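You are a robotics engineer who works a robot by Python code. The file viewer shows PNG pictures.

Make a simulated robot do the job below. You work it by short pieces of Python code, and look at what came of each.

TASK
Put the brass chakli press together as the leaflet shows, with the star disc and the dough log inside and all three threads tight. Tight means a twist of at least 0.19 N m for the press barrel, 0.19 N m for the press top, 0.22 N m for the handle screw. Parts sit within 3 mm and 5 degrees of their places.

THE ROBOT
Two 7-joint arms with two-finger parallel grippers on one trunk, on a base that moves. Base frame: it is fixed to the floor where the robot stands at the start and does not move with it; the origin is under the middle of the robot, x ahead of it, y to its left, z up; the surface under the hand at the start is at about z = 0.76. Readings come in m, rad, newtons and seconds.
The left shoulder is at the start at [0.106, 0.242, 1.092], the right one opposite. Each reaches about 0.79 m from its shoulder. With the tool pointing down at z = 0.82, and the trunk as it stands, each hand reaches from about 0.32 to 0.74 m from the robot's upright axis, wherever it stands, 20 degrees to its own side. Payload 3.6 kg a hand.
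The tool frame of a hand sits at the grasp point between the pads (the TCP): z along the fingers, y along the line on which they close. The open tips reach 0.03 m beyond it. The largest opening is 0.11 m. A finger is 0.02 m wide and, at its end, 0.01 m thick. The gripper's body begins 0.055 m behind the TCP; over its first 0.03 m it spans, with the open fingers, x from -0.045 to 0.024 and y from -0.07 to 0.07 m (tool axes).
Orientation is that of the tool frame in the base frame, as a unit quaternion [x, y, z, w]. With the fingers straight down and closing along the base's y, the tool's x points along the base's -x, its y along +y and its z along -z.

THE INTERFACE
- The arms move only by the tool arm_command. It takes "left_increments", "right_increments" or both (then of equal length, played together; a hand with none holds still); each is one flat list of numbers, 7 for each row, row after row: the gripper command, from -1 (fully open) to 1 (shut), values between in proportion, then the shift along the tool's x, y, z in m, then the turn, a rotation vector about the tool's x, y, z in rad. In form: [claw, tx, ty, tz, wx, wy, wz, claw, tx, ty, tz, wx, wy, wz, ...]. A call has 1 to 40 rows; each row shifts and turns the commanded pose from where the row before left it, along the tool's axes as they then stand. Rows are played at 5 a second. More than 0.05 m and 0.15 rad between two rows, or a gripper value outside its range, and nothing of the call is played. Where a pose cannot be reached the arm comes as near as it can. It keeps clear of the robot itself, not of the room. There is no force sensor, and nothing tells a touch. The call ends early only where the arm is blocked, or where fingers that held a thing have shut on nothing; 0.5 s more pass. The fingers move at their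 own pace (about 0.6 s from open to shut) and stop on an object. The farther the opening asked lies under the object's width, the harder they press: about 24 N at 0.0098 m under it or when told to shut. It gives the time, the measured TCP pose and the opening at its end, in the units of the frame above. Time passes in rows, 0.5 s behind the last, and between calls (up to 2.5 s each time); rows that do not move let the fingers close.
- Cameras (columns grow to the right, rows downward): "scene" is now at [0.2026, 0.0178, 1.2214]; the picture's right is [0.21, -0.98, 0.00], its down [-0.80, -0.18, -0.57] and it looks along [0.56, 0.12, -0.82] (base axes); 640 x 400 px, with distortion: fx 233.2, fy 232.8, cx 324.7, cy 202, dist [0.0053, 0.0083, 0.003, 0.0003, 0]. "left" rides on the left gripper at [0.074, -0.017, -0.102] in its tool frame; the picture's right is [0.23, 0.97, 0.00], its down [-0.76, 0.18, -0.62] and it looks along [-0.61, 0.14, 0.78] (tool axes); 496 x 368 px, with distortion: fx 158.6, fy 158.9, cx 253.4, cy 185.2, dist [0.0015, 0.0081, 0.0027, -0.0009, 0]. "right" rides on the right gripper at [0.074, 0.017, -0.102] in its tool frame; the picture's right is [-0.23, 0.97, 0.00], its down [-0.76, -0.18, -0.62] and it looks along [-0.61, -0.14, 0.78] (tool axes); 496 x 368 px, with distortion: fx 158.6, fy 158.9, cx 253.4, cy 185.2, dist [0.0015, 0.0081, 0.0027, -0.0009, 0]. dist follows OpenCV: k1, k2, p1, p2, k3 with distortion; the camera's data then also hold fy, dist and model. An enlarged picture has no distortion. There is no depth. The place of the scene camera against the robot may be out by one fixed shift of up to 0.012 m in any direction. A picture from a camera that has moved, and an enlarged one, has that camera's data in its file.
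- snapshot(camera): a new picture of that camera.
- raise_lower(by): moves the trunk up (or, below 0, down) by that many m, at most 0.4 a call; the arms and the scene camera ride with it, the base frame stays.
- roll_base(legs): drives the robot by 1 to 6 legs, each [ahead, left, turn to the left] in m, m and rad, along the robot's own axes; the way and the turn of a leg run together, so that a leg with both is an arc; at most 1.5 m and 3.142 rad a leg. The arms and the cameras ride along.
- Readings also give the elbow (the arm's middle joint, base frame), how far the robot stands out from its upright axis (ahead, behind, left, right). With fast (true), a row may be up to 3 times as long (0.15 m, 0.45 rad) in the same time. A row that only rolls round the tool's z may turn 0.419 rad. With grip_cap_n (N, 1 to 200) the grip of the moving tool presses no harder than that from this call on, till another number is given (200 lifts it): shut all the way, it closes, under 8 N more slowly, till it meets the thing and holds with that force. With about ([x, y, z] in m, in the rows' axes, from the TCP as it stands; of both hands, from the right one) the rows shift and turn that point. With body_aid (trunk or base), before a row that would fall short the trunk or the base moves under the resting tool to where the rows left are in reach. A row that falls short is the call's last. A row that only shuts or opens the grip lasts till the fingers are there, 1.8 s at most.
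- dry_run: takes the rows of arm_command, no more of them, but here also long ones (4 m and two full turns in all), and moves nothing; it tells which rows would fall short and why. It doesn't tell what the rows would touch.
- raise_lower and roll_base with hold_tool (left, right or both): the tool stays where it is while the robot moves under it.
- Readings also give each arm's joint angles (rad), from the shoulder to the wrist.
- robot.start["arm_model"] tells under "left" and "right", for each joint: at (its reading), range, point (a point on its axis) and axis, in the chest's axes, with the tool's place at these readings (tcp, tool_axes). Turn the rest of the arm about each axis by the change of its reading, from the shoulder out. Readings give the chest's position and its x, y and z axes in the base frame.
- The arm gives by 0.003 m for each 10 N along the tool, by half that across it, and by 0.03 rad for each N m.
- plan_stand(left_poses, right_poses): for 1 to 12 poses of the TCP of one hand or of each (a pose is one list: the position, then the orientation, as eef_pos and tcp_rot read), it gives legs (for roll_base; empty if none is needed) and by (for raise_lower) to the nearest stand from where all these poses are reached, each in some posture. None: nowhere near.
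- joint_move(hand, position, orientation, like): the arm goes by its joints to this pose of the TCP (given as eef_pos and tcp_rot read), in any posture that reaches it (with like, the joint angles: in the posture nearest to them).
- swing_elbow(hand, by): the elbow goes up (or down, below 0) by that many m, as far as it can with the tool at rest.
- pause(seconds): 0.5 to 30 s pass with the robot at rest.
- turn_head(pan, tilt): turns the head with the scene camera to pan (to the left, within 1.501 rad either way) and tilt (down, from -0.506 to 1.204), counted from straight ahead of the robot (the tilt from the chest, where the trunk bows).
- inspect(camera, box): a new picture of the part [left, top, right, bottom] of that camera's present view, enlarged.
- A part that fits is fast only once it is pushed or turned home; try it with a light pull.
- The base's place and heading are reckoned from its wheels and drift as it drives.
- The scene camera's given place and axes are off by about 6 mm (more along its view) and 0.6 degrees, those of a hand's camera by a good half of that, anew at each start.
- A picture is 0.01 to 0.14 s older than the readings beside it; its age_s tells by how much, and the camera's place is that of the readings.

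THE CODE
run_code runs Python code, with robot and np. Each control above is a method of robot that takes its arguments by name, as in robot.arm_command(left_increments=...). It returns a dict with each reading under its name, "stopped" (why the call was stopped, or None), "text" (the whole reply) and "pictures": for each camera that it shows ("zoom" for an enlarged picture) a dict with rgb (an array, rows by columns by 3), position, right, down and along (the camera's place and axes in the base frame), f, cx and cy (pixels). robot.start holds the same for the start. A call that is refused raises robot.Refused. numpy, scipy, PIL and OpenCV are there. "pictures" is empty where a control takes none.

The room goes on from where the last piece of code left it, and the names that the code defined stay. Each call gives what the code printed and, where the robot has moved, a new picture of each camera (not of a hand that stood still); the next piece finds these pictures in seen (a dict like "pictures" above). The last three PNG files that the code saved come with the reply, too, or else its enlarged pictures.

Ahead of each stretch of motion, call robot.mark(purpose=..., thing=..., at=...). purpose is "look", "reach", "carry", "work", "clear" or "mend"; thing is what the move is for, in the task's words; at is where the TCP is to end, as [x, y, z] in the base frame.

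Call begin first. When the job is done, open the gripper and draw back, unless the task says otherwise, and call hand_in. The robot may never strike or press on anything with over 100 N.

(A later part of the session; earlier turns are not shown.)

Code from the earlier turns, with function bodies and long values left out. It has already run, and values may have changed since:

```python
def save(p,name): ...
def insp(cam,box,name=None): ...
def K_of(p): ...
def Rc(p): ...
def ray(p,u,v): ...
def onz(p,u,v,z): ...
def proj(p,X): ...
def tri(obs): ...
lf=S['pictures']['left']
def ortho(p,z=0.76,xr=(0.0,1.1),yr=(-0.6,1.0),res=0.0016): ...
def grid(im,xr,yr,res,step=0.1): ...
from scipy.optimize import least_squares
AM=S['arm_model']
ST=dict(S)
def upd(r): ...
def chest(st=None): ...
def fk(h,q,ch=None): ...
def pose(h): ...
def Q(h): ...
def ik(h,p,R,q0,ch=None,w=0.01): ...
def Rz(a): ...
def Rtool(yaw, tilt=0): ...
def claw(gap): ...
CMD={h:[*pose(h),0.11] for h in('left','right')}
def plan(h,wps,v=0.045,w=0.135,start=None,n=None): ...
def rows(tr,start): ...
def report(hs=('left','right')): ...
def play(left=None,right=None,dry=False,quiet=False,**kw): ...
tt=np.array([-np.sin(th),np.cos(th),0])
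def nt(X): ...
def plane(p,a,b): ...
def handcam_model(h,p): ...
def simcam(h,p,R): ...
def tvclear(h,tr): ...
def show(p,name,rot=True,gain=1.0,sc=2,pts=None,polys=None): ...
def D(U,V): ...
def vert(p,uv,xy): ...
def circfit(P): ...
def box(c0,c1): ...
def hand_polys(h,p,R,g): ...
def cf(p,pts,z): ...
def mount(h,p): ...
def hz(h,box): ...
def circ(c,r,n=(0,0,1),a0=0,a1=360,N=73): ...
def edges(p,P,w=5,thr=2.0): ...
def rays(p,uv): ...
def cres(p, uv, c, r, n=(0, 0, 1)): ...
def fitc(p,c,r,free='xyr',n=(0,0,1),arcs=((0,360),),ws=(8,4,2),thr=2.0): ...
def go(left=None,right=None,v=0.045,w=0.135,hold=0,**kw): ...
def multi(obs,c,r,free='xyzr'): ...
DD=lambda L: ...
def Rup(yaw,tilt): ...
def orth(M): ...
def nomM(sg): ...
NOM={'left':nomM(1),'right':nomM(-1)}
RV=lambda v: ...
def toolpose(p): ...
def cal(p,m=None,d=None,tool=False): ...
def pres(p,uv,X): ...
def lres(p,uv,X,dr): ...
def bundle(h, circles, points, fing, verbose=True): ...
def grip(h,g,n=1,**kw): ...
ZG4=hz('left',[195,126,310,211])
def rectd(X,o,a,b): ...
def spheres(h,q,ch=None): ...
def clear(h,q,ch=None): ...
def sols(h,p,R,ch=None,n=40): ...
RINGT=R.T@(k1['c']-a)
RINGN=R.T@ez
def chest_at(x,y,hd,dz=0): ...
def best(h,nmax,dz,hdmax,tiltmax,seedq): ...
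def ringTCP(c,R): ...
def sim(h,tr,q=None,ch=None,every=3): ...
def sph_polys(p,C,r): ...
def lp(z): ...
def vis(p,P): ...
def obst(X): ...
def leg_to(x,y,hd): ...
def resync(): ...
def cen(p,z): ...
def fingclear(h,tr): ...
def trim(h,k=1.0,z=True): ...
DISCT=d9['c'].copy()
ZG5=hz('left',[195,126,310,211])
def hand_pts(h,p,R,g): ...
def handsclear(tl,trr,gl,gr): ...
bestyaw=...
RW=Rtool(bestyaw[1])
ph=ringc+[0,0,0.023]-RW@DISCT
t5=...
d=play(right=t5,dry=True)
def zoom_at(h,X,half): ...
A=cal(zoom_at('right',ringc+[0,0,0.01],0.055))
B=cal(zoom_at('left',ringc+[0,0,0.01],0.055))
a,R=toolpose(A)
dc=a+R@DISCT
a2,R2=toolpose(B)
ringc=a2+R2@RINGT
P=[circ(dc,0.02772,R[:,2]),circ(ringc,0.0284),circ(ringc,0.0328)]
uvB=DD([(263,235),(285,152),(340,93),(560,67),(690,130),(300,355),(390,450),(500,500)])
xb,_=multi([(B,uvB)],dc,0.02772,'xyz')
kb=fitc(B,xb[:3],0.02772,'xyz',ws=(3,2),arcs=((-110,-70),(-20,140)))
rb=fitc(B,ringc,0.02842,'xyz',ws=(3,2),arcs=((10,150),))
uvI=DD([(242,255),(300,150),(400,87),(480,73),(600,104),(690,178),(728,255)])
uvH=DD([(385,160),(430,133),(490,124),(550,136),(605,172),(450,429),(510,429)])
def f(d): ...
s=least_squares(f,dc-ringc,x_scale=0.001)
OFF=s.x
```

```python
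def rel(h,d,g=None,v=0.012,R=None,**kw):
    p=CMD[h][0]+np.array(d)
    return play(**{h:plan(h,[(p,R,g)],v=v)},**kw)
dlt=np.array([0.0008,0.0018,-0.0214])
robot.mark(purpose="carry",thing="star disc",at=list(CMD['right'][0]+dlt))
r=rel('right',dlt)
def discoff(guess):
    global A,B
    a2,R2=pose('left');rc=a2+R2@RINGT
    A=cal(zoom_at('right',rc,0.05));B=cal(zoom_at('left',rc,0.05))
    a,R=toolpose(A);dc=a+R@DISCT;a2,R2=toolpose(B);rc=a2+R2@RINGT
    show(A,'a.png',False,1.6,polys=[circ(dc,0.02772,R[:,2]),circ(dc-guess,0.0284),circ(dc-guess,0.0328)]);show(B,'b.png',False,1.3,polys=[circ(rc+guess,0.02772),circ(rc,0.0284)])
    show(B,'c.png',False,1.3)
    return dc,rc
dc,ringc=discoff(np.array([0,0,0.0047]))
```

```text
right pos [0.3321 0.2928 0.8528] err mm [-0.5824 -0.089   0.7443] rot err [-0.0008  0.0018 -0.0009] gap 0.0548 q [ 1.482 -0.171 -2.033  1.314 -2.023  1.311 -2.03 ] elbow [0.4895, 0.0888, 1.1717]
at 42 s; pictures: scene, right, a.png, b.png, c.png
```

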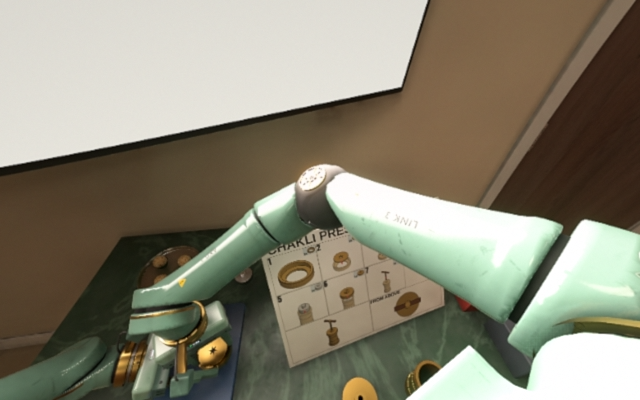

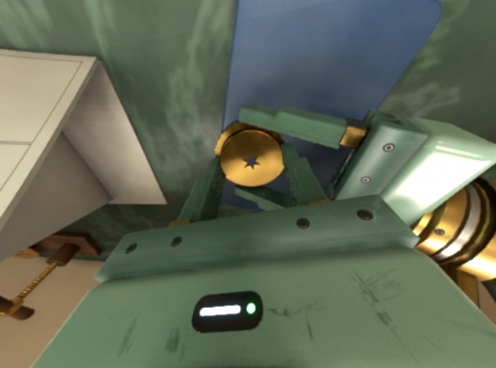

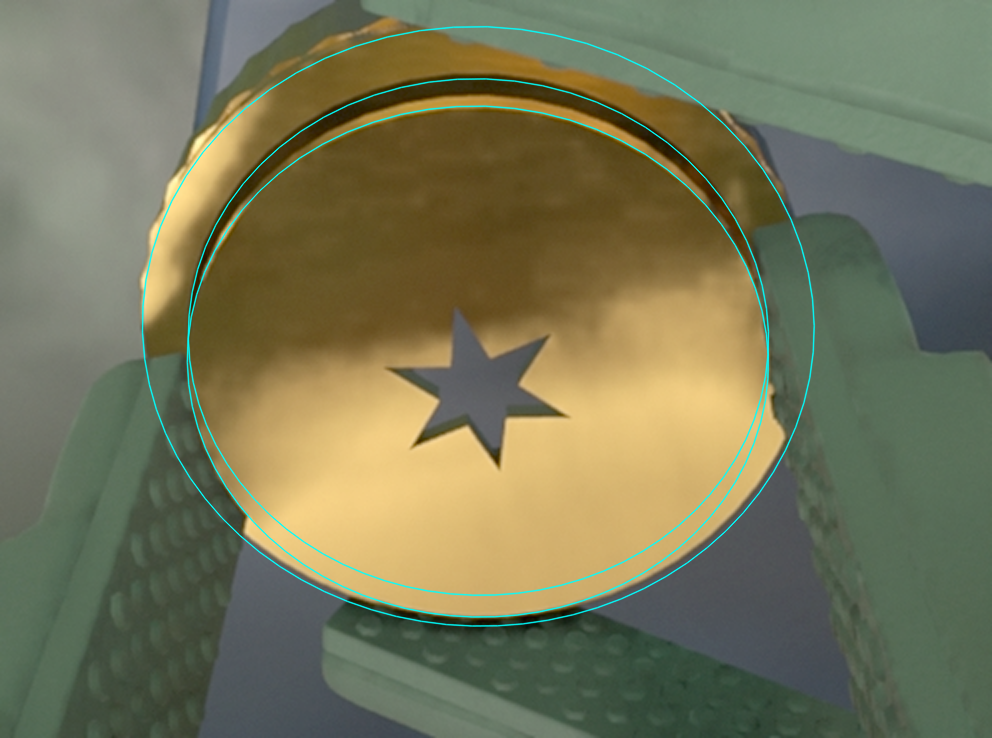

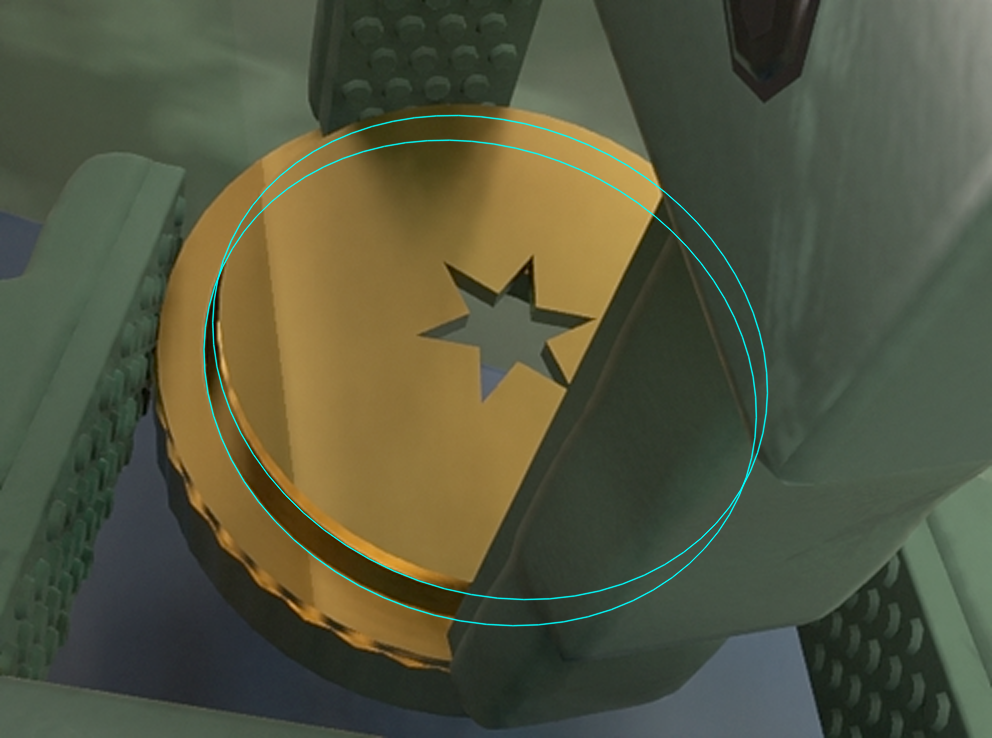

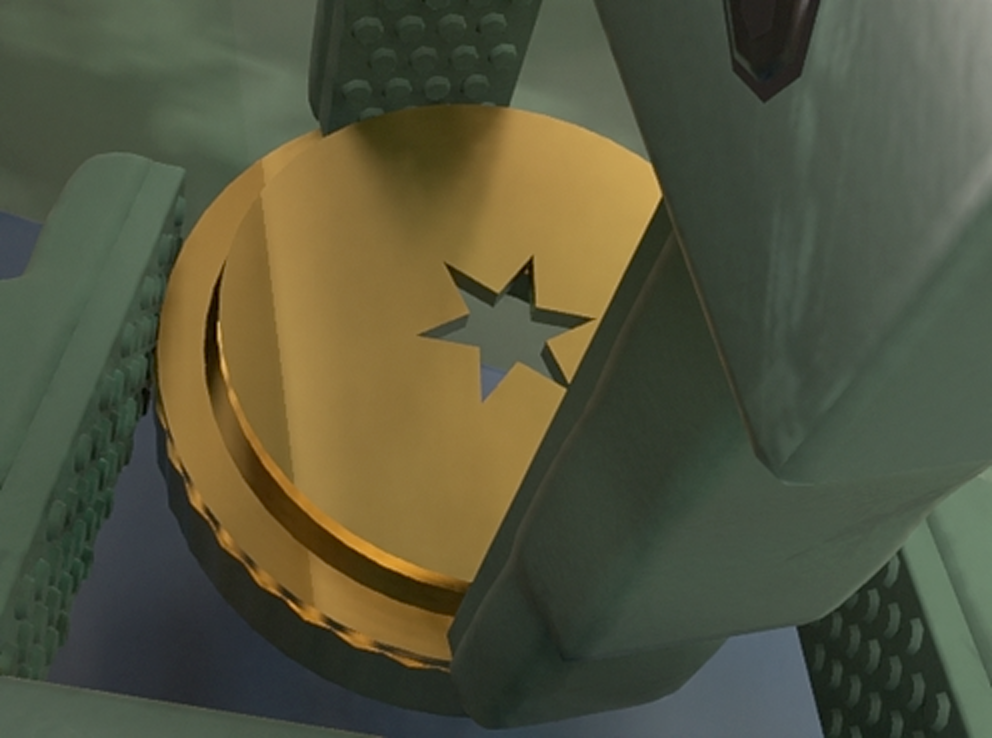

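```python
report()
uvB=DD([(219,300),(237,228),(290,160),(380,114),(470,103),(570,120),(650,160),(250,415),(310,495),(400,560),(460,580)])
kb=fitc(B,multi([(B,uvB)],ringc+[0,0,0.005],0.02772,'xyz')[0][:3],0.02772,'xyz',ws=(2,),arcs=((-105,-50),(40,135)));rb=fitc(B,ringc,0.02842,'xy',ws=(3,2),arcs=((30,130),))
print(kb['txt'],rb['txt'],kb['c']-ringc,rb['c']-ringc)
star=np.mean([onz(B,*D(*u),kb['c'][2]) for u in[(443,261),(533,254),(597,319),(574,391),(482,404),(415,336)]],0);print(star-ringc)
ra=fitc(A,dc-[0,0,0.005],0.02842,'xy',ws=(4,2),arcs=((165,300),));da=fitc(A,dc,0.02772,'xy',ws=(2,),arcs=((185,290),));print(ra['txt'],da['txt'],dc)
def f(d): return np.r_[cres(A,ra['uv'],dc-d,0.02842),cres(B,uvB,ringc+d,0.02772),cres(B,kb['uv'],ringc+d,0.02772)]*1000
s=least_squares(f,[0,0,0.005],x_scale=0.001);print('joint',s.x*1000,np.sqrt((s.fun**2).mean()));OFF=s.x
```

```text
left pos [0.3223 0.3074 0.8301] err mm [-0.7     1.2    -2.3524] rot err [ 0.0044  0.0059 -0.001 ] gap 0.0655 q [ 1.321  0.614 -2.208  1.347 -2.882 -0.97   1.042] elbow [0.0515, 0.4459, 1.1374]
right pos [0.3321 0.2928 0.8528] err mm [-0.5824 -0.089   0.7443] rot err [-0.0008  0.0018 -0.0009] gap 0.0548 q [ 1.482 -0.171 -2.033  1.314 -2.023  1.311 -2.03 ] elbow [0.4895, 0.0888, 1.1717]
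c [0.331  0.2905 0.8284] r 0.02772 inl 33/34 rms 0.042 c [0.3312 0.291  0.8223] r 0.02842 inl 30/30 rms 0.036 [-0.0001 -0.0007  0.006 ] [ 0.0001 -0.0002  0.    ]
[-0.0001 -0.0007  0.006 ]
c [0.3318 0.2916 0.8214] r 0.02842 inl 44/44 rms 0.029 c [0.3321 0.2919 0.8264] r 0.02772 inl 25/25 rms 0.096 [0.332  0.2918 0.8264]
joint [-0.4852 -0.0823  7.0791] 0.1631034670306341
at 42 s; pictures: none, as the robot has not moved
```

```python
p=CMD['right'][0]+[0.0002,0.0003,-0.0015];R=CMD['right'][1]
robot.mark(purpose="carry",thing="star disc",at=list(p))
r=play(right=[(p,R,0),(p,R,0),(p,R,0),(p,R,0.061)])
dc,ringc=discoff(np.array([0,0,-0.0067]))
show(A,'a.png',False,1.4)
```

```text
right pos [0.3328 0.2923 0.8494] err mm [-0.0824 -0.889  -1.1557] rot err [-0.0008  0.0018 -0.0009] gap 0.0655 q [ 1.475 -0.171 -2.037  1.304 -2.021  1.306 -2.037] elbow [0.4869, 0.0875, 1.1716]
at 43 s; pictures: scene, right, b.png, c.png, a.png
```

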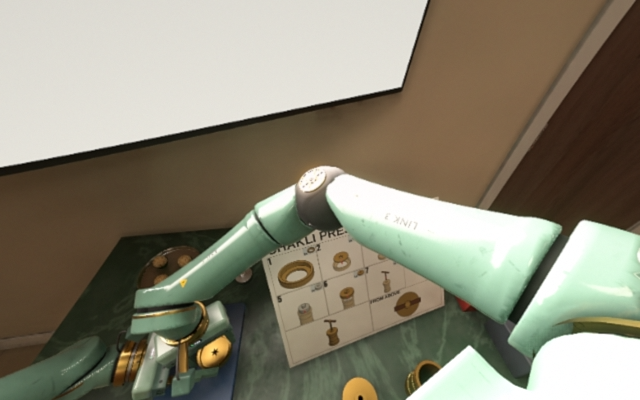

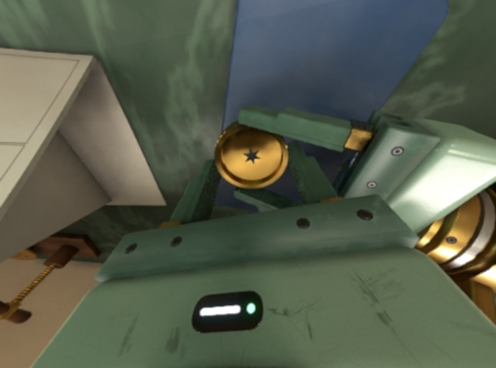

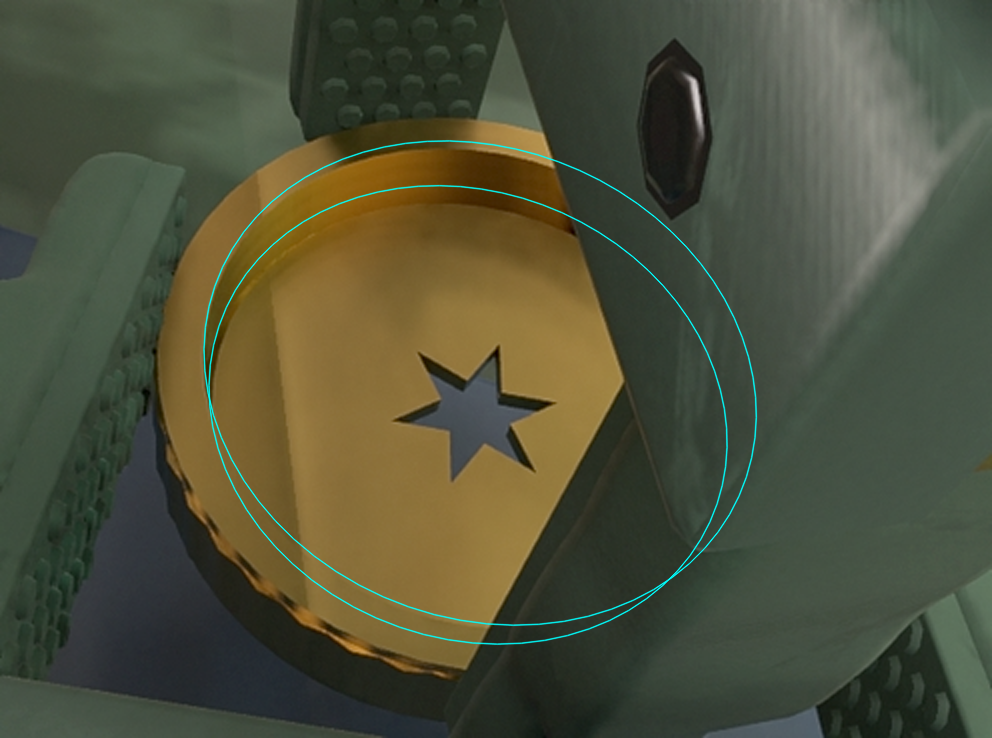

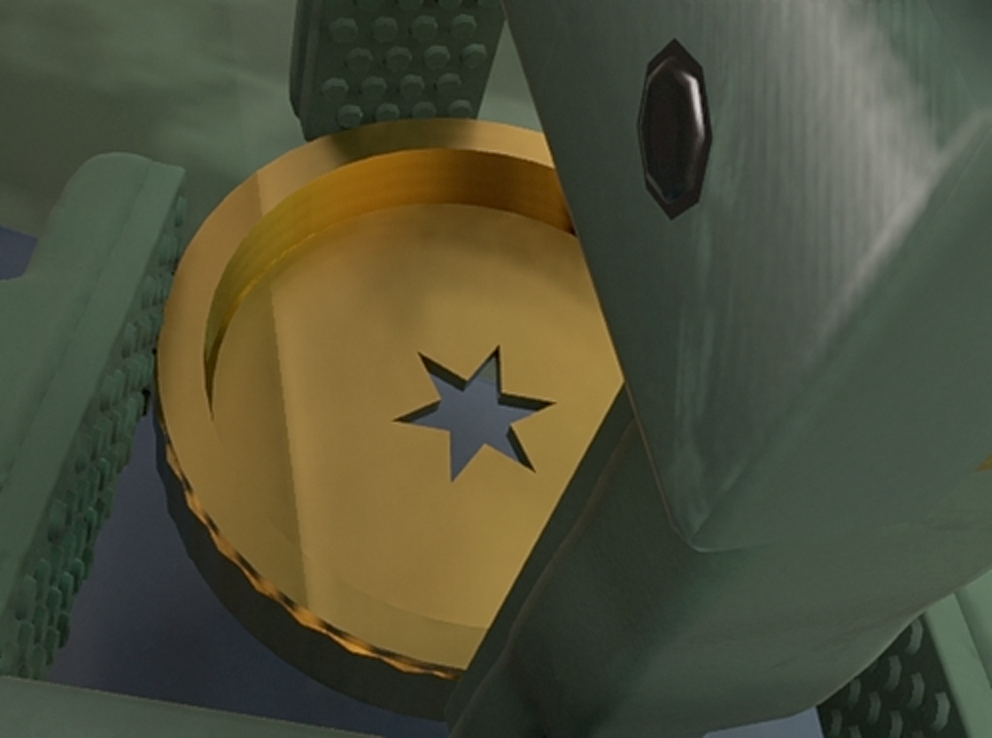

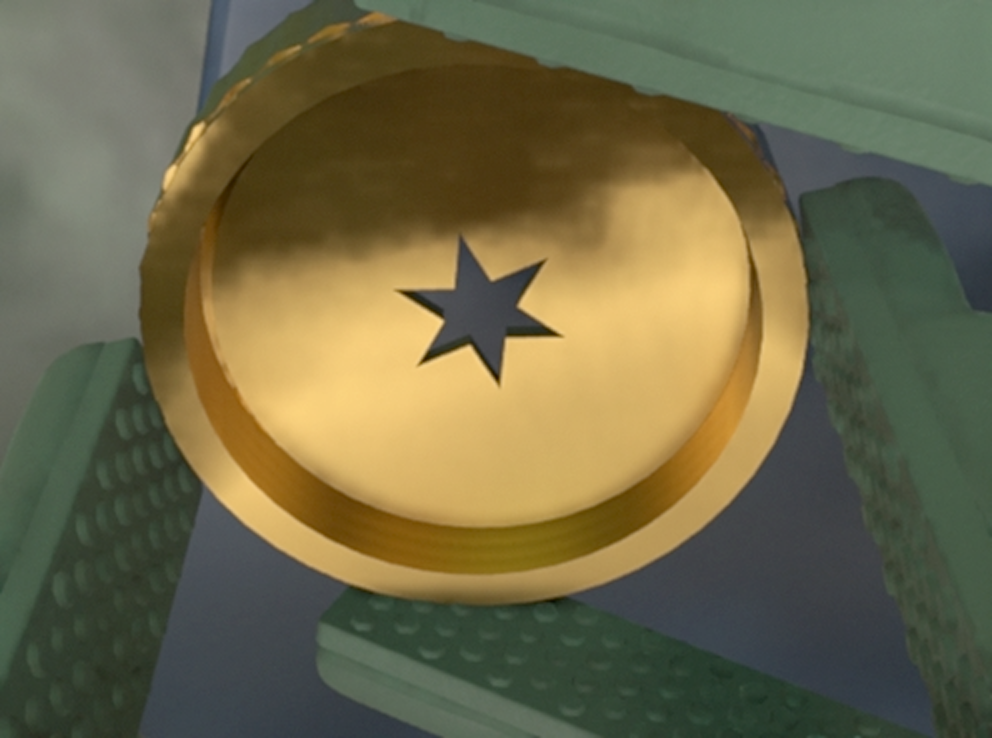

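```python
CMD['right'][2]=0.064
p=CMD['right'][0]
t6=plan('right',[(p+[0.001,-0.002,0.03],None,None),(p+[0.012,-0.025,0.08],Rtool(50),0.07),((0.365,0.17,1.0),Rtool(40),0.085)],v=0.04)
print(handsclear([CMD['left']],t6,0.0655,0.0),fingclear('right',t6))
qr=sim('right',t6,None,None,3)
b=ST['robot x, y, heading'];st=(0.075,0.06,12)
chs=[chest_at(b[0]+(st[0]-b[0])*s,b[1]+(st[1]-b[1])*s,np.degrees(b[2])+(st[2]-np.degrees(b[2]))*s,0.15) for s in np.linspace(0.1,1,12)]
ql=sim('left',[tuple(CMD['left'])]*12,None,chs,6);qr=sim('right',[t6[-1]]*12,qr,chs,6)
t7=plan('right',[((0.39,-0.08,0.97),Rtool(20),None),((0.40,-0.14,0.92),None,None),((0.40,-0.14,0.872),None,None)],start=t6[-1]);qr=sim('right',t7,qr,chs[-1],3)
t8=plan('right',[((0.39,-0.12,0.93),None,None),((0.31,0.10,0.96),Rtool(45),None),((0.325,0.29,0.93),Rtool(70),None),((0.325,0.29,0.89),None,None)],start=t7[-1]);qr=sim('right',t8,qr,chs[-1],3)
d=play(right=t6,dry=True)
if 'every row' in d['text']:
    robot.mark(purpose="clear",thing="star disc",at=list(t6[-1][0]))
    r=play(right=t6,grip_cap_n=200)
```

```text
[0.006, 0.013, 0.044, 0.067, 0.096, 0.124, 0.139] [0.071, 0.069, 0.053, 0.047, 0.042, 0.06, 0.07]
right [0.346 0.265 0.934] [ 1.67 -0.04 -1.95  1.6  -1.99  1.4  -1.96] e0.000 [0.53 0.07 1.23] {'leaf': 0.055, 'tv': 0.149, 'wall': 0.249}
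right [0.363 0.185 0.994] [ 1.8   0.19 -1.89  2.02 -2.01  1.48 -1.68] e0.000 [0.58 0.02 1.28] {'leaf': 0.088, 'tv': 0.152, 'wall': 0.223}
right [0.365 0.17  1.   ] [ 1.81  0.23 -1.89  2.09 -2.02  1.49 -1.64] e0.000 [0.59 0.01 1.28] {'leaf': 0.093, 'tv': 0.153, 'wall': 0.22}
left [0.323 0.306 0.832] [ 1.2   0.93 -2.14  1.7  -2.84 -0.61  0.74] e0.000 [0.08 0.54 1.14] {'leaf': 0.198, 'tv': 0.15, 'wall': 0.33}
left [0.323 0.306 0.832] [ 0.81  1.17 -1.82  1.91 -2.63 -0.39  0.32] e0.000 [0.11 0.6  1.13] {'leaf': 0.198, 'tv': 0.092, 'wall': 0.33}
right [0.365 0.17  1.   ] [ 1.83  0.13 -1.89  2.04 -1.98  1.46 -1.88] e0.000 [ 0.54 -0.04  1.29] {'leaf': 0.093, 'tv': 0.209, 'wall': 0.284}
right [0.365 0.17  1.   ] [ 1.84  0.03 -1.89  1.96 -1.94  1.44 -2.15] e0.000 [ 0.48 -0.08  1.29] {'leaf': 0.093, 'tv': 0.211, 'wall': 0.352}
right [0.375 0.052 0.994] [ 1.87  0.39 -1.99  2.31 -2.06  1.41 -1.99] e0.000 [ 0.49 -0.19  1.29] {'leaf': 0.142, 'tv': 0.29, 'wall': 0.39}
right [ 0.389 -0.069  0.973] [ 1.93  0.84 -2.23  2.51 -2.24  1.37 -2.02] e0.000 [ 0.44 -0.33  1.28] {'leaf': 0.184, 'tv': 0.37, 'wall': 0.442}
right [ 0.4   -0.14   0.891] [ 1.79  1.05 -2.44  2.39 -2.47  1.21 -2.15] e0.000 [ 0.4  -0.38  1.24] {'leaf': 0.173, 'tv': 0.427, 'wall': 0.46}
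right [ 0.4   -0.14   0.872] [ 1.73  1.02 -2.43  2.34 -2.51  1.17 -2.11] e0.000 [ 0.41 -0.37  1.23] {'leaf': 0.163, 'tv': 0.432, 'wall': 0.46}
right [ 0.382 -0.105  0.937] [ 1.87  0.96 -2.36  2.51 -2.4   1.32 -2.09] e0.000 [ 0.42 -0.36  1.26] {'leaf': 0.19, 'tv': 0.404, 'wall': 0.462}
right [ 0.368 -0.077  0.944] [ 1.84  0.82 -2.29  2.51 -2.36  1.34 -2.04] e0.024 [ 0.44 -0.32  1.26] {'leaf': 0.184, 'tv': 0.388, 'wall': 0.457}
right [ 0.352 -0.043  0.95 ] [ 1.81  0.66 -2.21  2.51 -2.34  1.38 -1.97] e0.028 [ 0.47 -0.28  1.26] {'leaf': 0.18, 'tv': 0.373, 'wall': 0.442}
right [ 0.336 -0.006  0.955] [ 1.78  0.5  -2.13  2.51 -2.35  1.42 -1.89] e0.000 [ 0.48 -0.23  1.26] {'leaf': 0.18, 'tv': 0.363, 'wall': 0.414}
right [0.31  0.109 0.96 ] [ 1.73  0.1  -1.97  2.24 -2.19  1.46 -1.99] e0.000 [ 0.48 -0.1   1.25] {'leaf': 0.141, 'tv': 0.298, 'wall': 0.361}
right [0.32  0.243 0.949] [ 1.68 -0.25 -1.92  1.7  -2.02  1.44 -2.45] e0.000 [0.45 0.   1.24] {'leaf': 0.077, 'tv': 0.199, 'wall': 0.351}
right [0.325 0.29  0.908] [ 1.58 -0.4  -1.99  1.4  -1.98  1.39 -2.73] e0.000 [0.42 0.04 1.21] {'leaf': 0.078, 'tv': 0.178, 'wall': 0.339}
right [0.325 0.29  0.89 ] [ 1.53 -0.4  -2.01  1.37 -2.01  1.38 -2.73] e0.000 [0.41 0.04 1.19] {'leaf': 0.075, 'tv': 0.186, 'wall': 0.339}
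7 rows; every row is in reach
right pos [0.3633 0.1687 0.9987] err mm [-1.7 -1.3 -1.3] rot err [ 0.0032 -0.0031 -0.0002] gap 0.0834 q [ 1.813  0.234 -1.887  2.096 -2.028  1.497 -1.632] elbow [0.5877, 0.0094, 1.2786]
at 45 s; pictures: scene, right
```

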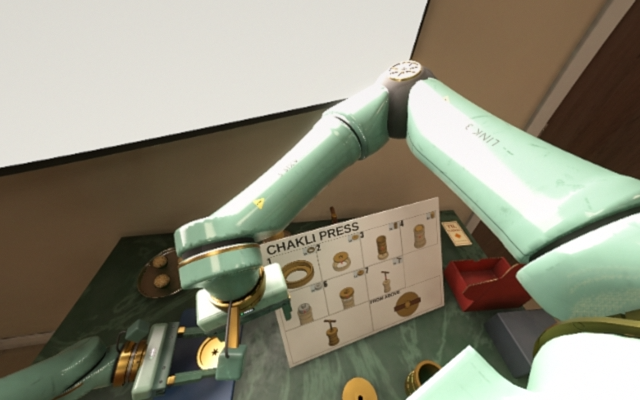

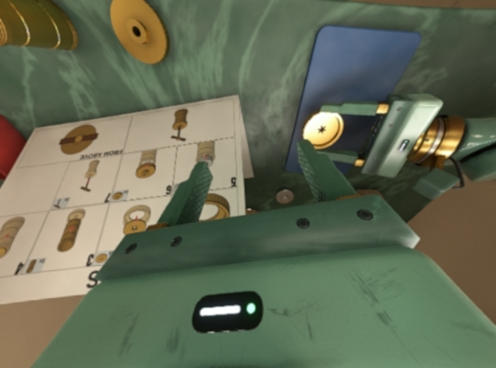

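```python
def fitring(p):
    c=cal(p,tool=True);x=np.r_[RINGT,0,0]
    nrm=lambda x:RV([0,x[3],0])@RV(np.cross([0,1,0],RINGN)*x[4])@RINGN
    for w in(8,4,2):
        n=nrm(x);u0=edges(c,circ(x[:3],0.03275,n,N=120),w);u1=edges(c,circ(x[:3],0.02842,n,N=120),w)
        s=least_squares(lambda x:np.r_[cres(c,u0,x[:3],0.03275,nrm(x)),cres(c,u1,x[:3],0.02842,nrm(x))]*1000,x,loss='cauchy',f_scale=0.08,x_scale=[.001]*3+[.02]*2);x=s.x
    print('ring',x[:3]*1000,np.degrees(x[3:]),(np.abs(s.fun)<0.15).sum(),len(s.fun));return x[:3],nrm(x)
fitring(ZG4);fitring(ZG5);ZG6=hz('left',[195,126,310,211]);rt6,rn6=fitring(ZG6)
show(cal(ZG6,tool=True),'a.png',False,1.3,polys=[circ(rt6,0.02842,rn6),circ(rt6,0.03275,rn6)])
W=np.array([0.335,0.312,0.765])
def simq(h,tr,q,ch):
    lo,hi=np.array(AM[h]['range']).T;em=0;cm={};jm=np.ones(7)*9
    for i,(p,R,g) in enumerate(tr):
        c=ch[i] if isinstance(ch,list) else ch;q,e=ik(h,p,R,q,c);em=max(em,e);jm=np.minimum(jm,np.minimum(q-lo,hi-q))
        for k,v in clear(h,q,c).items(): cm[k]=min(cm.get(k,9),v)
    print('  ',h,tr[-1][0].round(3),q.round(2),'e%.3f'%em,'margin',jm.round(2),cm);return q
for st in[(0.04,0.05,14),(0.035,0.075,14),(0.03,0.08,20)]:
    print(st);chs=[chest_at(b[0]+(st[0]-b[0])*s,b[1]+(st[1]-b[1])*s,np.degrees(b[2])+(st[2]-np.degrees(b[2]))*s,0.15) for s in np.linspace(0.1,1,12)];ch=chs[-1]
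    ql=simq('left',[tuple(CMD['left'])]*12,Q('left'),chs);qr=simq('right',[tuple(CMD['right'])]*12,Q('right'),chs)
    t7=plan('right',[((0.40,-0.08,0.96),Rtool(20),None),((0.40,-0.14,0.92),None,None),((0.40,-0.14,0.872),None,None)]);qr=simq('right',t7,qr,ch)
    t8=plan('right',[((0.40,-0.12,0.925),None,None),((0.32,0.10,0.95),Rtool(45),None),((*W[:2],0.93),Rtool(70),None),((*W[:2],0.89),None,None)],start=t7[-1]);qr=simq('right',t8,qr,ch)
    t9=plan('left',[((0.33,0.40,0.9),Rup(-40,55),None),((0.62,0.33,0.89),Rup(-10,45),None),((0.66,0.315,0.825),None,None)]);ql=simq('left',t9,ql,ch)
    t10=plan('left',[((0.64,0.32,0.88),None,None),((0.325,0.325,0.96),Rup(-55,45),None)],start=t9[-1]);ql=simq('left',t10,ql,ch)
```

```text
ring [ 1.0695  0.0483 19.8332] [-0.1813  0.1279] 199 205
ring [ 1.3     0.0579 19.8565] [-0.0973  0.0903] 217 218
ring [ 0.0986  0.099  20.1378] [0.0587 0.1029] 209 214
(0.04, 0.05, 14)
   left [0.323 0.306 0.832] [ 0.98  1.07 -1.91  1.8  -2.71 -0.43  0.51] e0.000 margin [1.65 1.06 0.35 0.71 0.   1.97 2.02] {'leaf': 0.198, 'tv': 0.113, 'wall': 0.33}
   right [0.365 0.17  1.   ] [ 1.84  0.08 -1.91  1.87 -1.91  1.44 -2.26] e0.000 margin [1.13 0.48 0.66 0.42 0.85 1.38 0.74] {'leaf': 0.093, 'tv': 0.168, 'wall': 0.235}
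   right [ 0.4   -0.14   0.872] [ 1.72  1.03 -2.37  2.26 -2.41  1.16 -2.19] e0.000 margin [1.05 0.55 0.19 0.13 0.45 1.43 0.72] {'leaf': 0.099, 'tv': 0.225, 'wall': 0.372}
   right [0.335 0.312 0.89 ] [ 1.45 -0.4  -1.92  1.13 -2.08  1.48 -2.97] e0.000 margin [1.11 0.   0.2  0.12 0.49 1.38 0.03] {'leaf': 0.069, 'tv': 0.148, 'wall': 0.321}
   left [0.66  0.315 0.825] [ 1.18  0.25 -1.68  0.84 -2.4   0.42  0.55] e0.000 margin [1.7  0.65 0.55 0.42 0.01 2.19 2.29] {'leaf': 0.076, 'tv': 0.069, 'wall': 0.076}
   left [0.325 0.325 0.96 ] [ 1.6   1.32 -2.11  2.32 -1.94  0.44 -0.36] e0.000 margin [1.36 0.72 0.45 0.19 0.29 2.25 2.35] {'leaf': 0.06, 'tv': 0.038, 'wall': 0.08}
(0.035, 0.075, 14)
   left [0.323 0.306 0.832] [ 0.92  1.03 -1.85  1.83 -2.73 -0.34  0.48] e0.000 margin [1.65 1.06 0.35 0.68 0.   1.98 2.02] {'leaf': 0.198, 'tv': 0.107, 'wall': 0.33}
   right [0.365 0.17  1.   ] [ 1.85  0.16 -1.92  1.95 -1.92  1.43 -2.25] e0.000 margin [1.12 0.56 0.64 0.41 0.84 1.38 0.75] {'leaf': 0.093, 'tv': 0.167, 'wall': 0.234}
   right [ 0.4   -0.14   0.872] [ 1.75  1.12 -2.41  2.24 -2.39  1.14 -2.29] e0.000 margin [1.02 0.63 0.16 0.13 0.47 1.44 0.6 ] {'leaf': 0.099, 'tv': 0.225, 'wall': 0.372}
   right [0.335 0.312 0.89 ] [ 1.54 -0.34 -2.01  1.27 -1.96  1.37 -2.87] e0.000 margin [1.08 0.06 0.17 0.1  0.51 1.43 0.13] {'leaf': 0.069, 'tv': 0.148, 'wall': 0.321}
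   left [0.66  0.315 0.825] [ 1.11  0.19 -1.51  0.8  -2.51  0.5   0.45] e0.000 margin [1.79 0.59 0.68 0.38 0.   2.09 2.37] {'leaf': 0.076, 'tv': 0.08, 'wall': 0.076}
   left [0.325 0.325 0.96 ] [ 1.33  1.27 -1.82  2.35 -2.15  0.54 -0.21] e0.000 margin [1.63 0.66 0.75 0.17 0.21 2.15 2.45] {'leaf': 0.06, 'tv': 0.042, 'wall': 0.08}
(0.03, 0.08, 20)
   left [0.323 0.306 0.832] [ 1.05  0.89 -1.94  1.76 -2.8  -0.34  0.61] e0.000 margin [1.65 1.04 0.35 0.76 0.   1.98 2.02] {'leaf': 0.198, 'tv': 0.119, 'wall': 0.33}
   right [0.365 0.17  1.   ] [ 1.87  0.29 -1.95  2.05 -1.95  1.42 -2.17] e0.000 margin [1.1  0.66 0.61 0.39 0.84 1.38 0.83] {'leaf': 0.093, 'tv': 0.165, 'wall': 0.232}
   right [ 0.4   -0.14   0.872] [ 1.79  1.31 -2.48  2.3  -2.45  1.16 -2.32] e0.000 margin [0.96 0.77 0.09 0.07 0.41 1.45 0.52] {'leaf': 0.099, 'tv': 0.225, 'wall': 0.365}
   right [0.335 0.312 0.89 ] [ 1.55 -0.2  -2.    1.4  -2.    1.36 -2.77] e0.000 margin [1.03 0.21 0.1  0.02 0.44 1.43 0.23] {'leaf': 0.069, 'tv': 0.148, 'wall': 0.321}
   left [0.66  0.315 0.825] [ 1.15 -0.16 -1.55  0.29 -1.87  0.38 -0.17] e0.002 margin [1.63 0.25 0.52 0.25 0.   2.26 2.24] {'leaf': 0.076, 'tv': 0.067, 'wall': 0.077}
   left [0.325 0.325 0.96 ] [ 1.44  1.08 -1.89  2.26 -2.07  0.54 -0.23] e0.001 margin [1.53 0.4  0.68 0.26 0.4  2.22 2.56] {'leaf': 0.06, 'tv': 0.052, 'wall': 0.08}
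at 45 s; pictures: a.png
```

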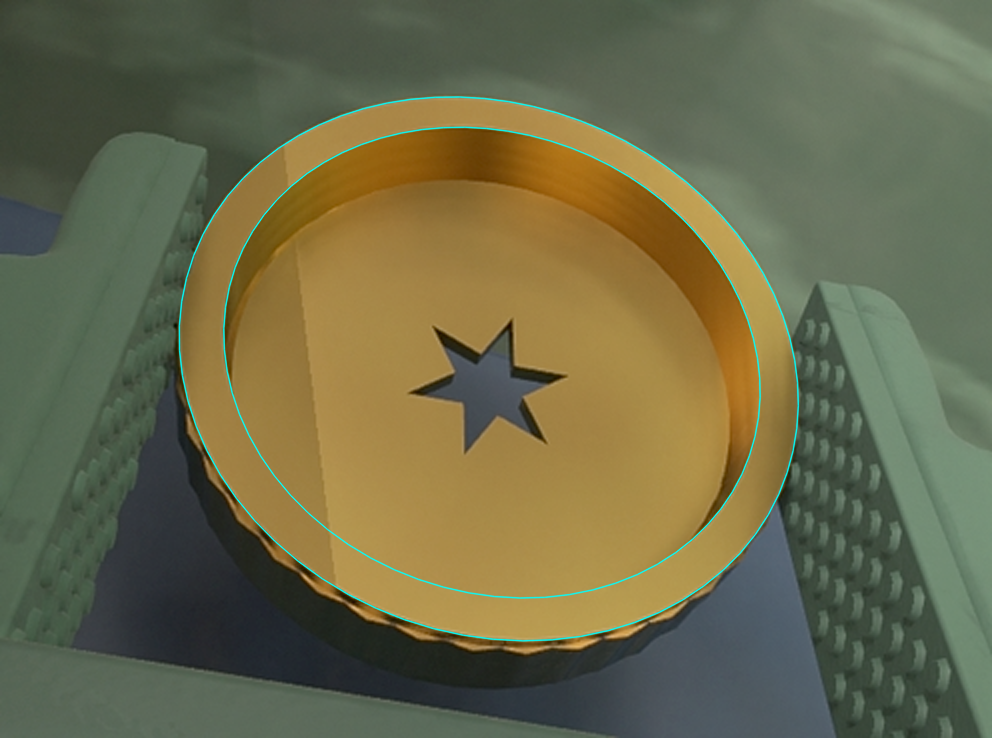

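```python
RINGT=rt6
lg=leg_to(0.036,0.078,12.5);print(lg)
robot.mark(purpose="reach",thing="press barrel",at=list(CMD['right'][0]))
r=upd(robot.roll_base(legs=[lg],hold_tool='both'));print(r['stopped'],ST['robot x, y, heading']);report()
R8=r['pictures'].get('right')
```

```text
[-0.02196773814837508, 0.15703602342859257, -0.5788338435007089]
None [0.0359, 0.0711, 0.245]
left pos [0.3191 0.3101 0.8319] err mm [-3.9     3.9    -0.5524] rot err [-0.0014 -0.0012  0.0146] gap 0.0654 q [ 0.902  1.075 -1.836  1.847 -2.693 -0.356  0.442] elbow [0.0821, 0.6048, 1.1184]
right pos [0.3636 0.173  0.9978] err mm [-1.4  3.  -2.2] rot err [-0.0026  0.0012  0.0168] gap 0.0834 q [ 1.854  0.115 -1.92   1.927 -1.916  1.426 -2.258] elbow [0.4487, -0.0815, 1.2929]
at 50 s; pictures: scene, right, left
```

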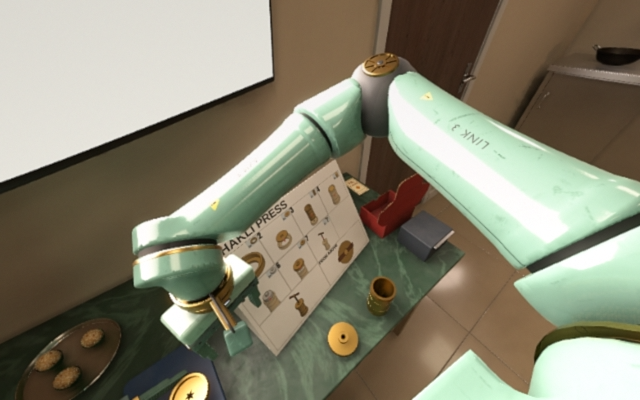

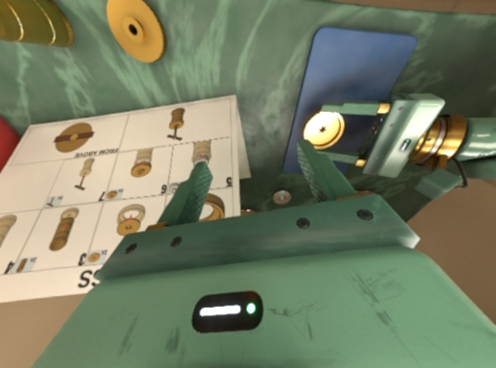

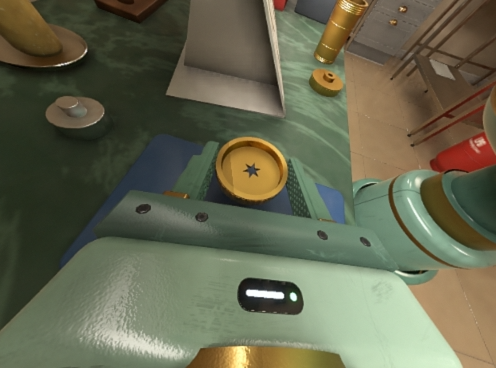

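```python
resync();report()
ZM=cal(hz('right',[280,20,360,100]));show(ZM,'a.png',False,1.3)
ZB8=cal(hz('left',[290,0,400,100]));show(ZB8,'b.png',False,1.1)
ZM2=cal(hz('left',[40,85,215,200]));show(ZM2,'c.png',False,1.5)
```

```text
left pos [0.3191 0.3101 0.8319] err mm [ 0.      0.     -0.5524] rot err [-0.0014 -0.0012  0.    ] gap 0.0654 q [ 0.902  1.075 -1.836  1.847 -2.693 -0.356  0.442] elbow [0.0821, 0.6048, 1.1184]
right pos [0.3636 0.173  0.9978] err mm [ 0.   0.  -2.2] rot err [-0.0026  0.0012  0.    ] gap 0.0834 q [ 1.854  0.115 -1.92   1.927 -1.916  1.426 -2.258] elbow [0.4487, -0.0815, 1.2929]
at 50 s; pictures: a.png, b.png, c.png
```

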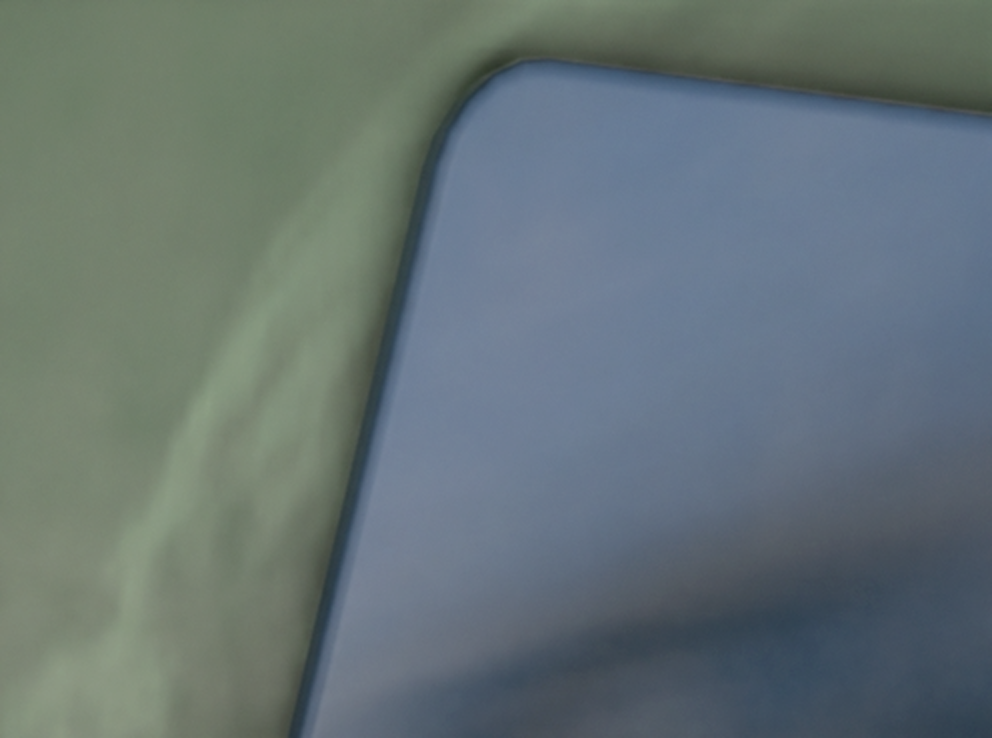

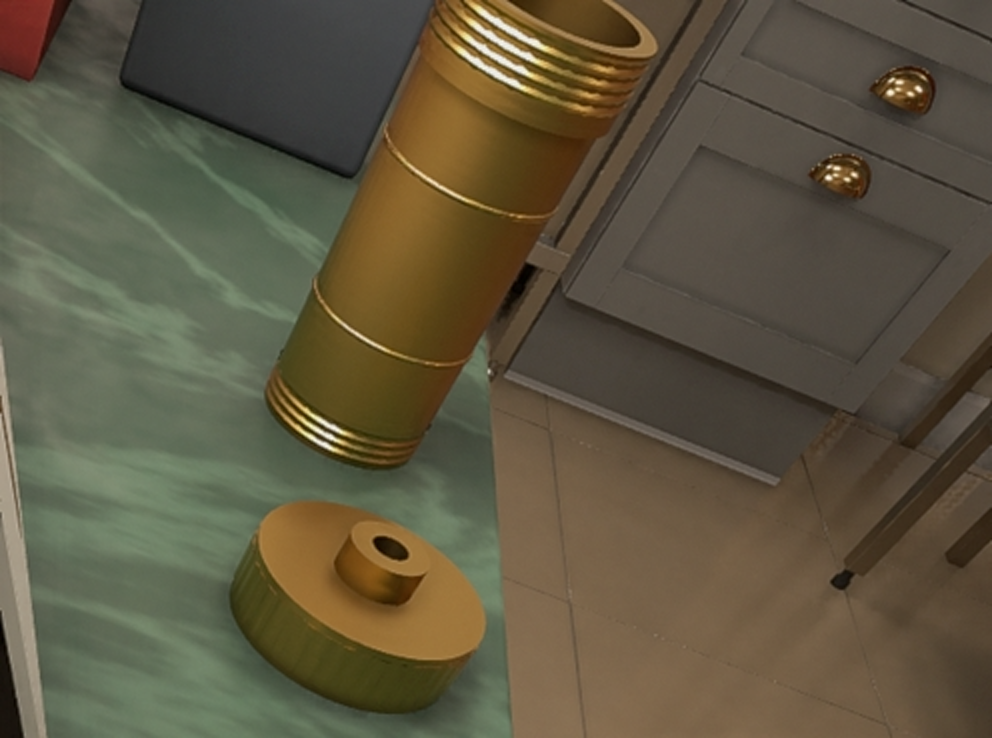

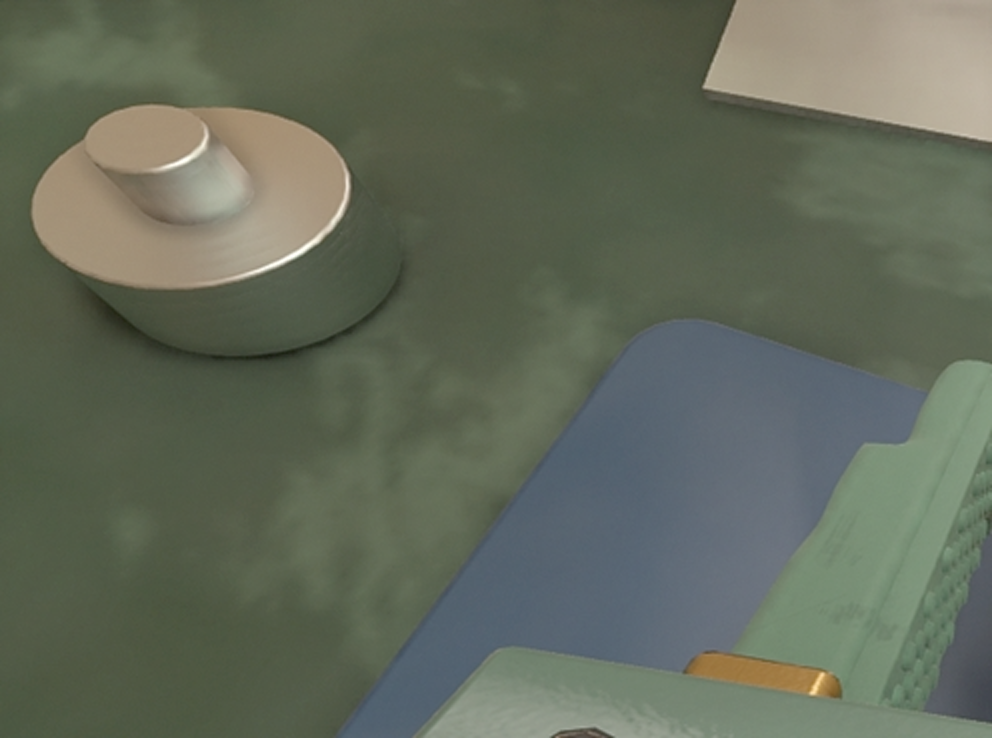

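```python
e0=onz(ZM,*D(354,460),0.76)
for uv in[(368,463),(375,465)]:
    r=ray(ZM,*D(*uv));o=ZM['position'];print('mat',o+r*((e0-o)@tt)/(r@tt))
xb,e=multi([(ZB8,DD([(264,400),(285,435),(330,460),(375,469),(405,463),(417,448)]))],[0.40,-0.14,0.76],0.028,'xy');print('barrel bottom',xb,e)
print('top rim',multi([(ZB8,DD([(500,8),(545,42),(600,58),(640,57),(658,40),(645,15)]))],[*xb[:2],0.86],0.03,'xzr'))
print('collar bottom',multi([(ZB8,DD([(422,52),(460,95),(520,125),(580,139),(605,132)]))],[*xb[:2],0.84],0.03,'xz'))
print('thread end',multi([(ZB8,DD([(273,375),(300,410),(350,437),(390,443),(420,432)]))],[*xb[:2],0.77],0.028,'xz'))
xt,e=multi([(ZB8,DD([(230,595),(260,655),(320,698),(385,714),(440,700)]))],[0.348,-0.026,0.76],0.0355,'xy');print('lid bottom',xt,e)
print('lid top',multi([(ZB8,DD([(258,535),(320,501),(430,545),(486,620),(425,659),(320,625)]))],[*xt[:2],0.78],0.035,'xzr'))
print('boss',multi([(ZB8,DD([(349,538),(378,520),(420,540),(431,560),(402,578),(362,562)]))],[*xt[:2],0.79],0.012,'xzr'))
pt=DD([(32,210),(55,160),(230,107),(320,135),(352,185),(300,255),(190,290),(80,272)]);pb=DD([(150,338),(240,356),(330,338),(385,298),(402,255)]);pk=DD([(84,143),(110,112),(160,105),(210,135),(185,166),(135,175)])
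for z in(0.776,0.778,0.78): print(z,multi([(ZM2,pt)],[0.525,0.35,z],0.024,'xyr'),multi([(ZM2,pk)],[0.525,0.35,z+0.012],0.009,'xyr'))
print(multi([(ZM2,pb)],[0.525,0.35,0.76],0.024,'xy'))
```

```text
mat [0.2706 0.2243 0.77  ]
mat [0.2706 0.2243 0.7748]
barrel bottom [ 0.4017 -0.1338  0.76    0.028 ] 0.6666316697439689
top rim (array([ 0.4173, -0.1338,  0.8584,  0.0446]), np.float64(0.753691129860898))
collar bottom (array([ 0.4031, -0.1338,  0.8423,  0.03  ]), np.float64(0.549875995500504))
thread end (array([ 0.4035, -0.1338,  0.767 ,  0.028 ]), np.float64(0.28364021863321387))
lid bottom [ 0.3493 -0.0209  0.76    0.0355] 0.37114963974538606
lid top (array([ 0.3493, -0.0209,  0.775 ,  0.0348]), np.float64(0.31904264898905516))
boss (array([ 0.3127, -0.0209,  0.9419,  0.3925]), np.float64(4.1618022068266136e-14))
0.776 (array([0.5268, 0.3482, 0.776 , 0.0244]), np.float64(0.12183417291473696)) (array([0.527 , 0.3483, 0.788 , 0.0091]), np.float64(0.13563573830077136))
0.778 (array([0.5241, 0.3485, 0.778 , 0.0241]), np.float64(0.12036219707828814)) (array([0.524 , 0.3486, 0.79  , 0.009 ]), np.float64(0.13386407108717363))
0.78 (array([0.5213, 0.3488, 0.78  , 0.0238]), np.float64(0.11889039315281925)) (array([0.5211, 0.3489, 0.792 , 0.0089]), np.float64(0.13209284000645466))
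(array([0.5238, 0.3487, 0.76  , 0.024 ]), np.float64(0.1307659894447136))
at 50 s; pictures: none, as the robot has not moved
```

```python
RL=Rup(-50,65);pl=ringTCP([W[0],W[1],0.770+0.015],RL)
t7=plan('right',[((0.40,-0.07,0.965),Rtool(20),0.085),((0.401,-0.137,0.915),None,None)])
tl=plan('left',[(pl,RL,None)],n=len(t7))
simq('right',t7,Q('right'),None);simq('left',tl,Q('left'),None)
d=play(left=tl,right=t7,dry=True)
if 'every row' in d['text']:
    robot.mark(purpose="reach",thing="press barrel",at=list(t7[-1][0]))
    r=play(left=tl,right=t7)
    ZB9=zoom_at('right',[0.401,-0.137,0.84],0.07);show(ZB9,'a.png',False,1.3)
    ZM3=cal(hz('left',[40,60,215,190]));show(ZM3,'b.png',False,1.5)
```

```text
right [ 0.401 -0.137  0.915] [ 1.89  1.14 -2.4   2.34 -2.32  1.26 -2.33] e0.000 margin [1.03 0.59 0.16 0.13 0.54 1.44 0.67] {'leaf': 0.098, 'tv': 0.224, 'wall': 0.372}
   left [0.323 0.326 0.793] [ 0.62  1.04 -1.58  1.74 -2.54 -0.35  0.25] e0.000 margin [1.77 1.44 0.74 0.67 0.17 2.51 2.56] {'leaf': 0.205, 'tv': 0.112, 'wall': 0.334}
9 rows; every row is in reach
left pos [0.3237 0.3251 0.7954] err mm [ 0.3825 -0.9767  1.9788] rot err [-0.0012 -0.0018  0.0009] gap 0.0654 q [ 0.689  1.033 -1.674  1.738 -2.395 -0.372  0.145] elbow [0.0679, 0.591, 1.0855]
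right pos [ 0.3984 -0.1382  0.913 ] err mm [-2.6 -1.2 -2. ] rot err [-0.0009 -0.0063 -0.0013] gap 0.0834 q [ 1.719  1.204 -2.21   2.346 -2.384  1.354 -2.402] elbow [0.347, -0.3906, 1.235]
at 53 s; pictures: scene, right, left, a.png, b.png
```

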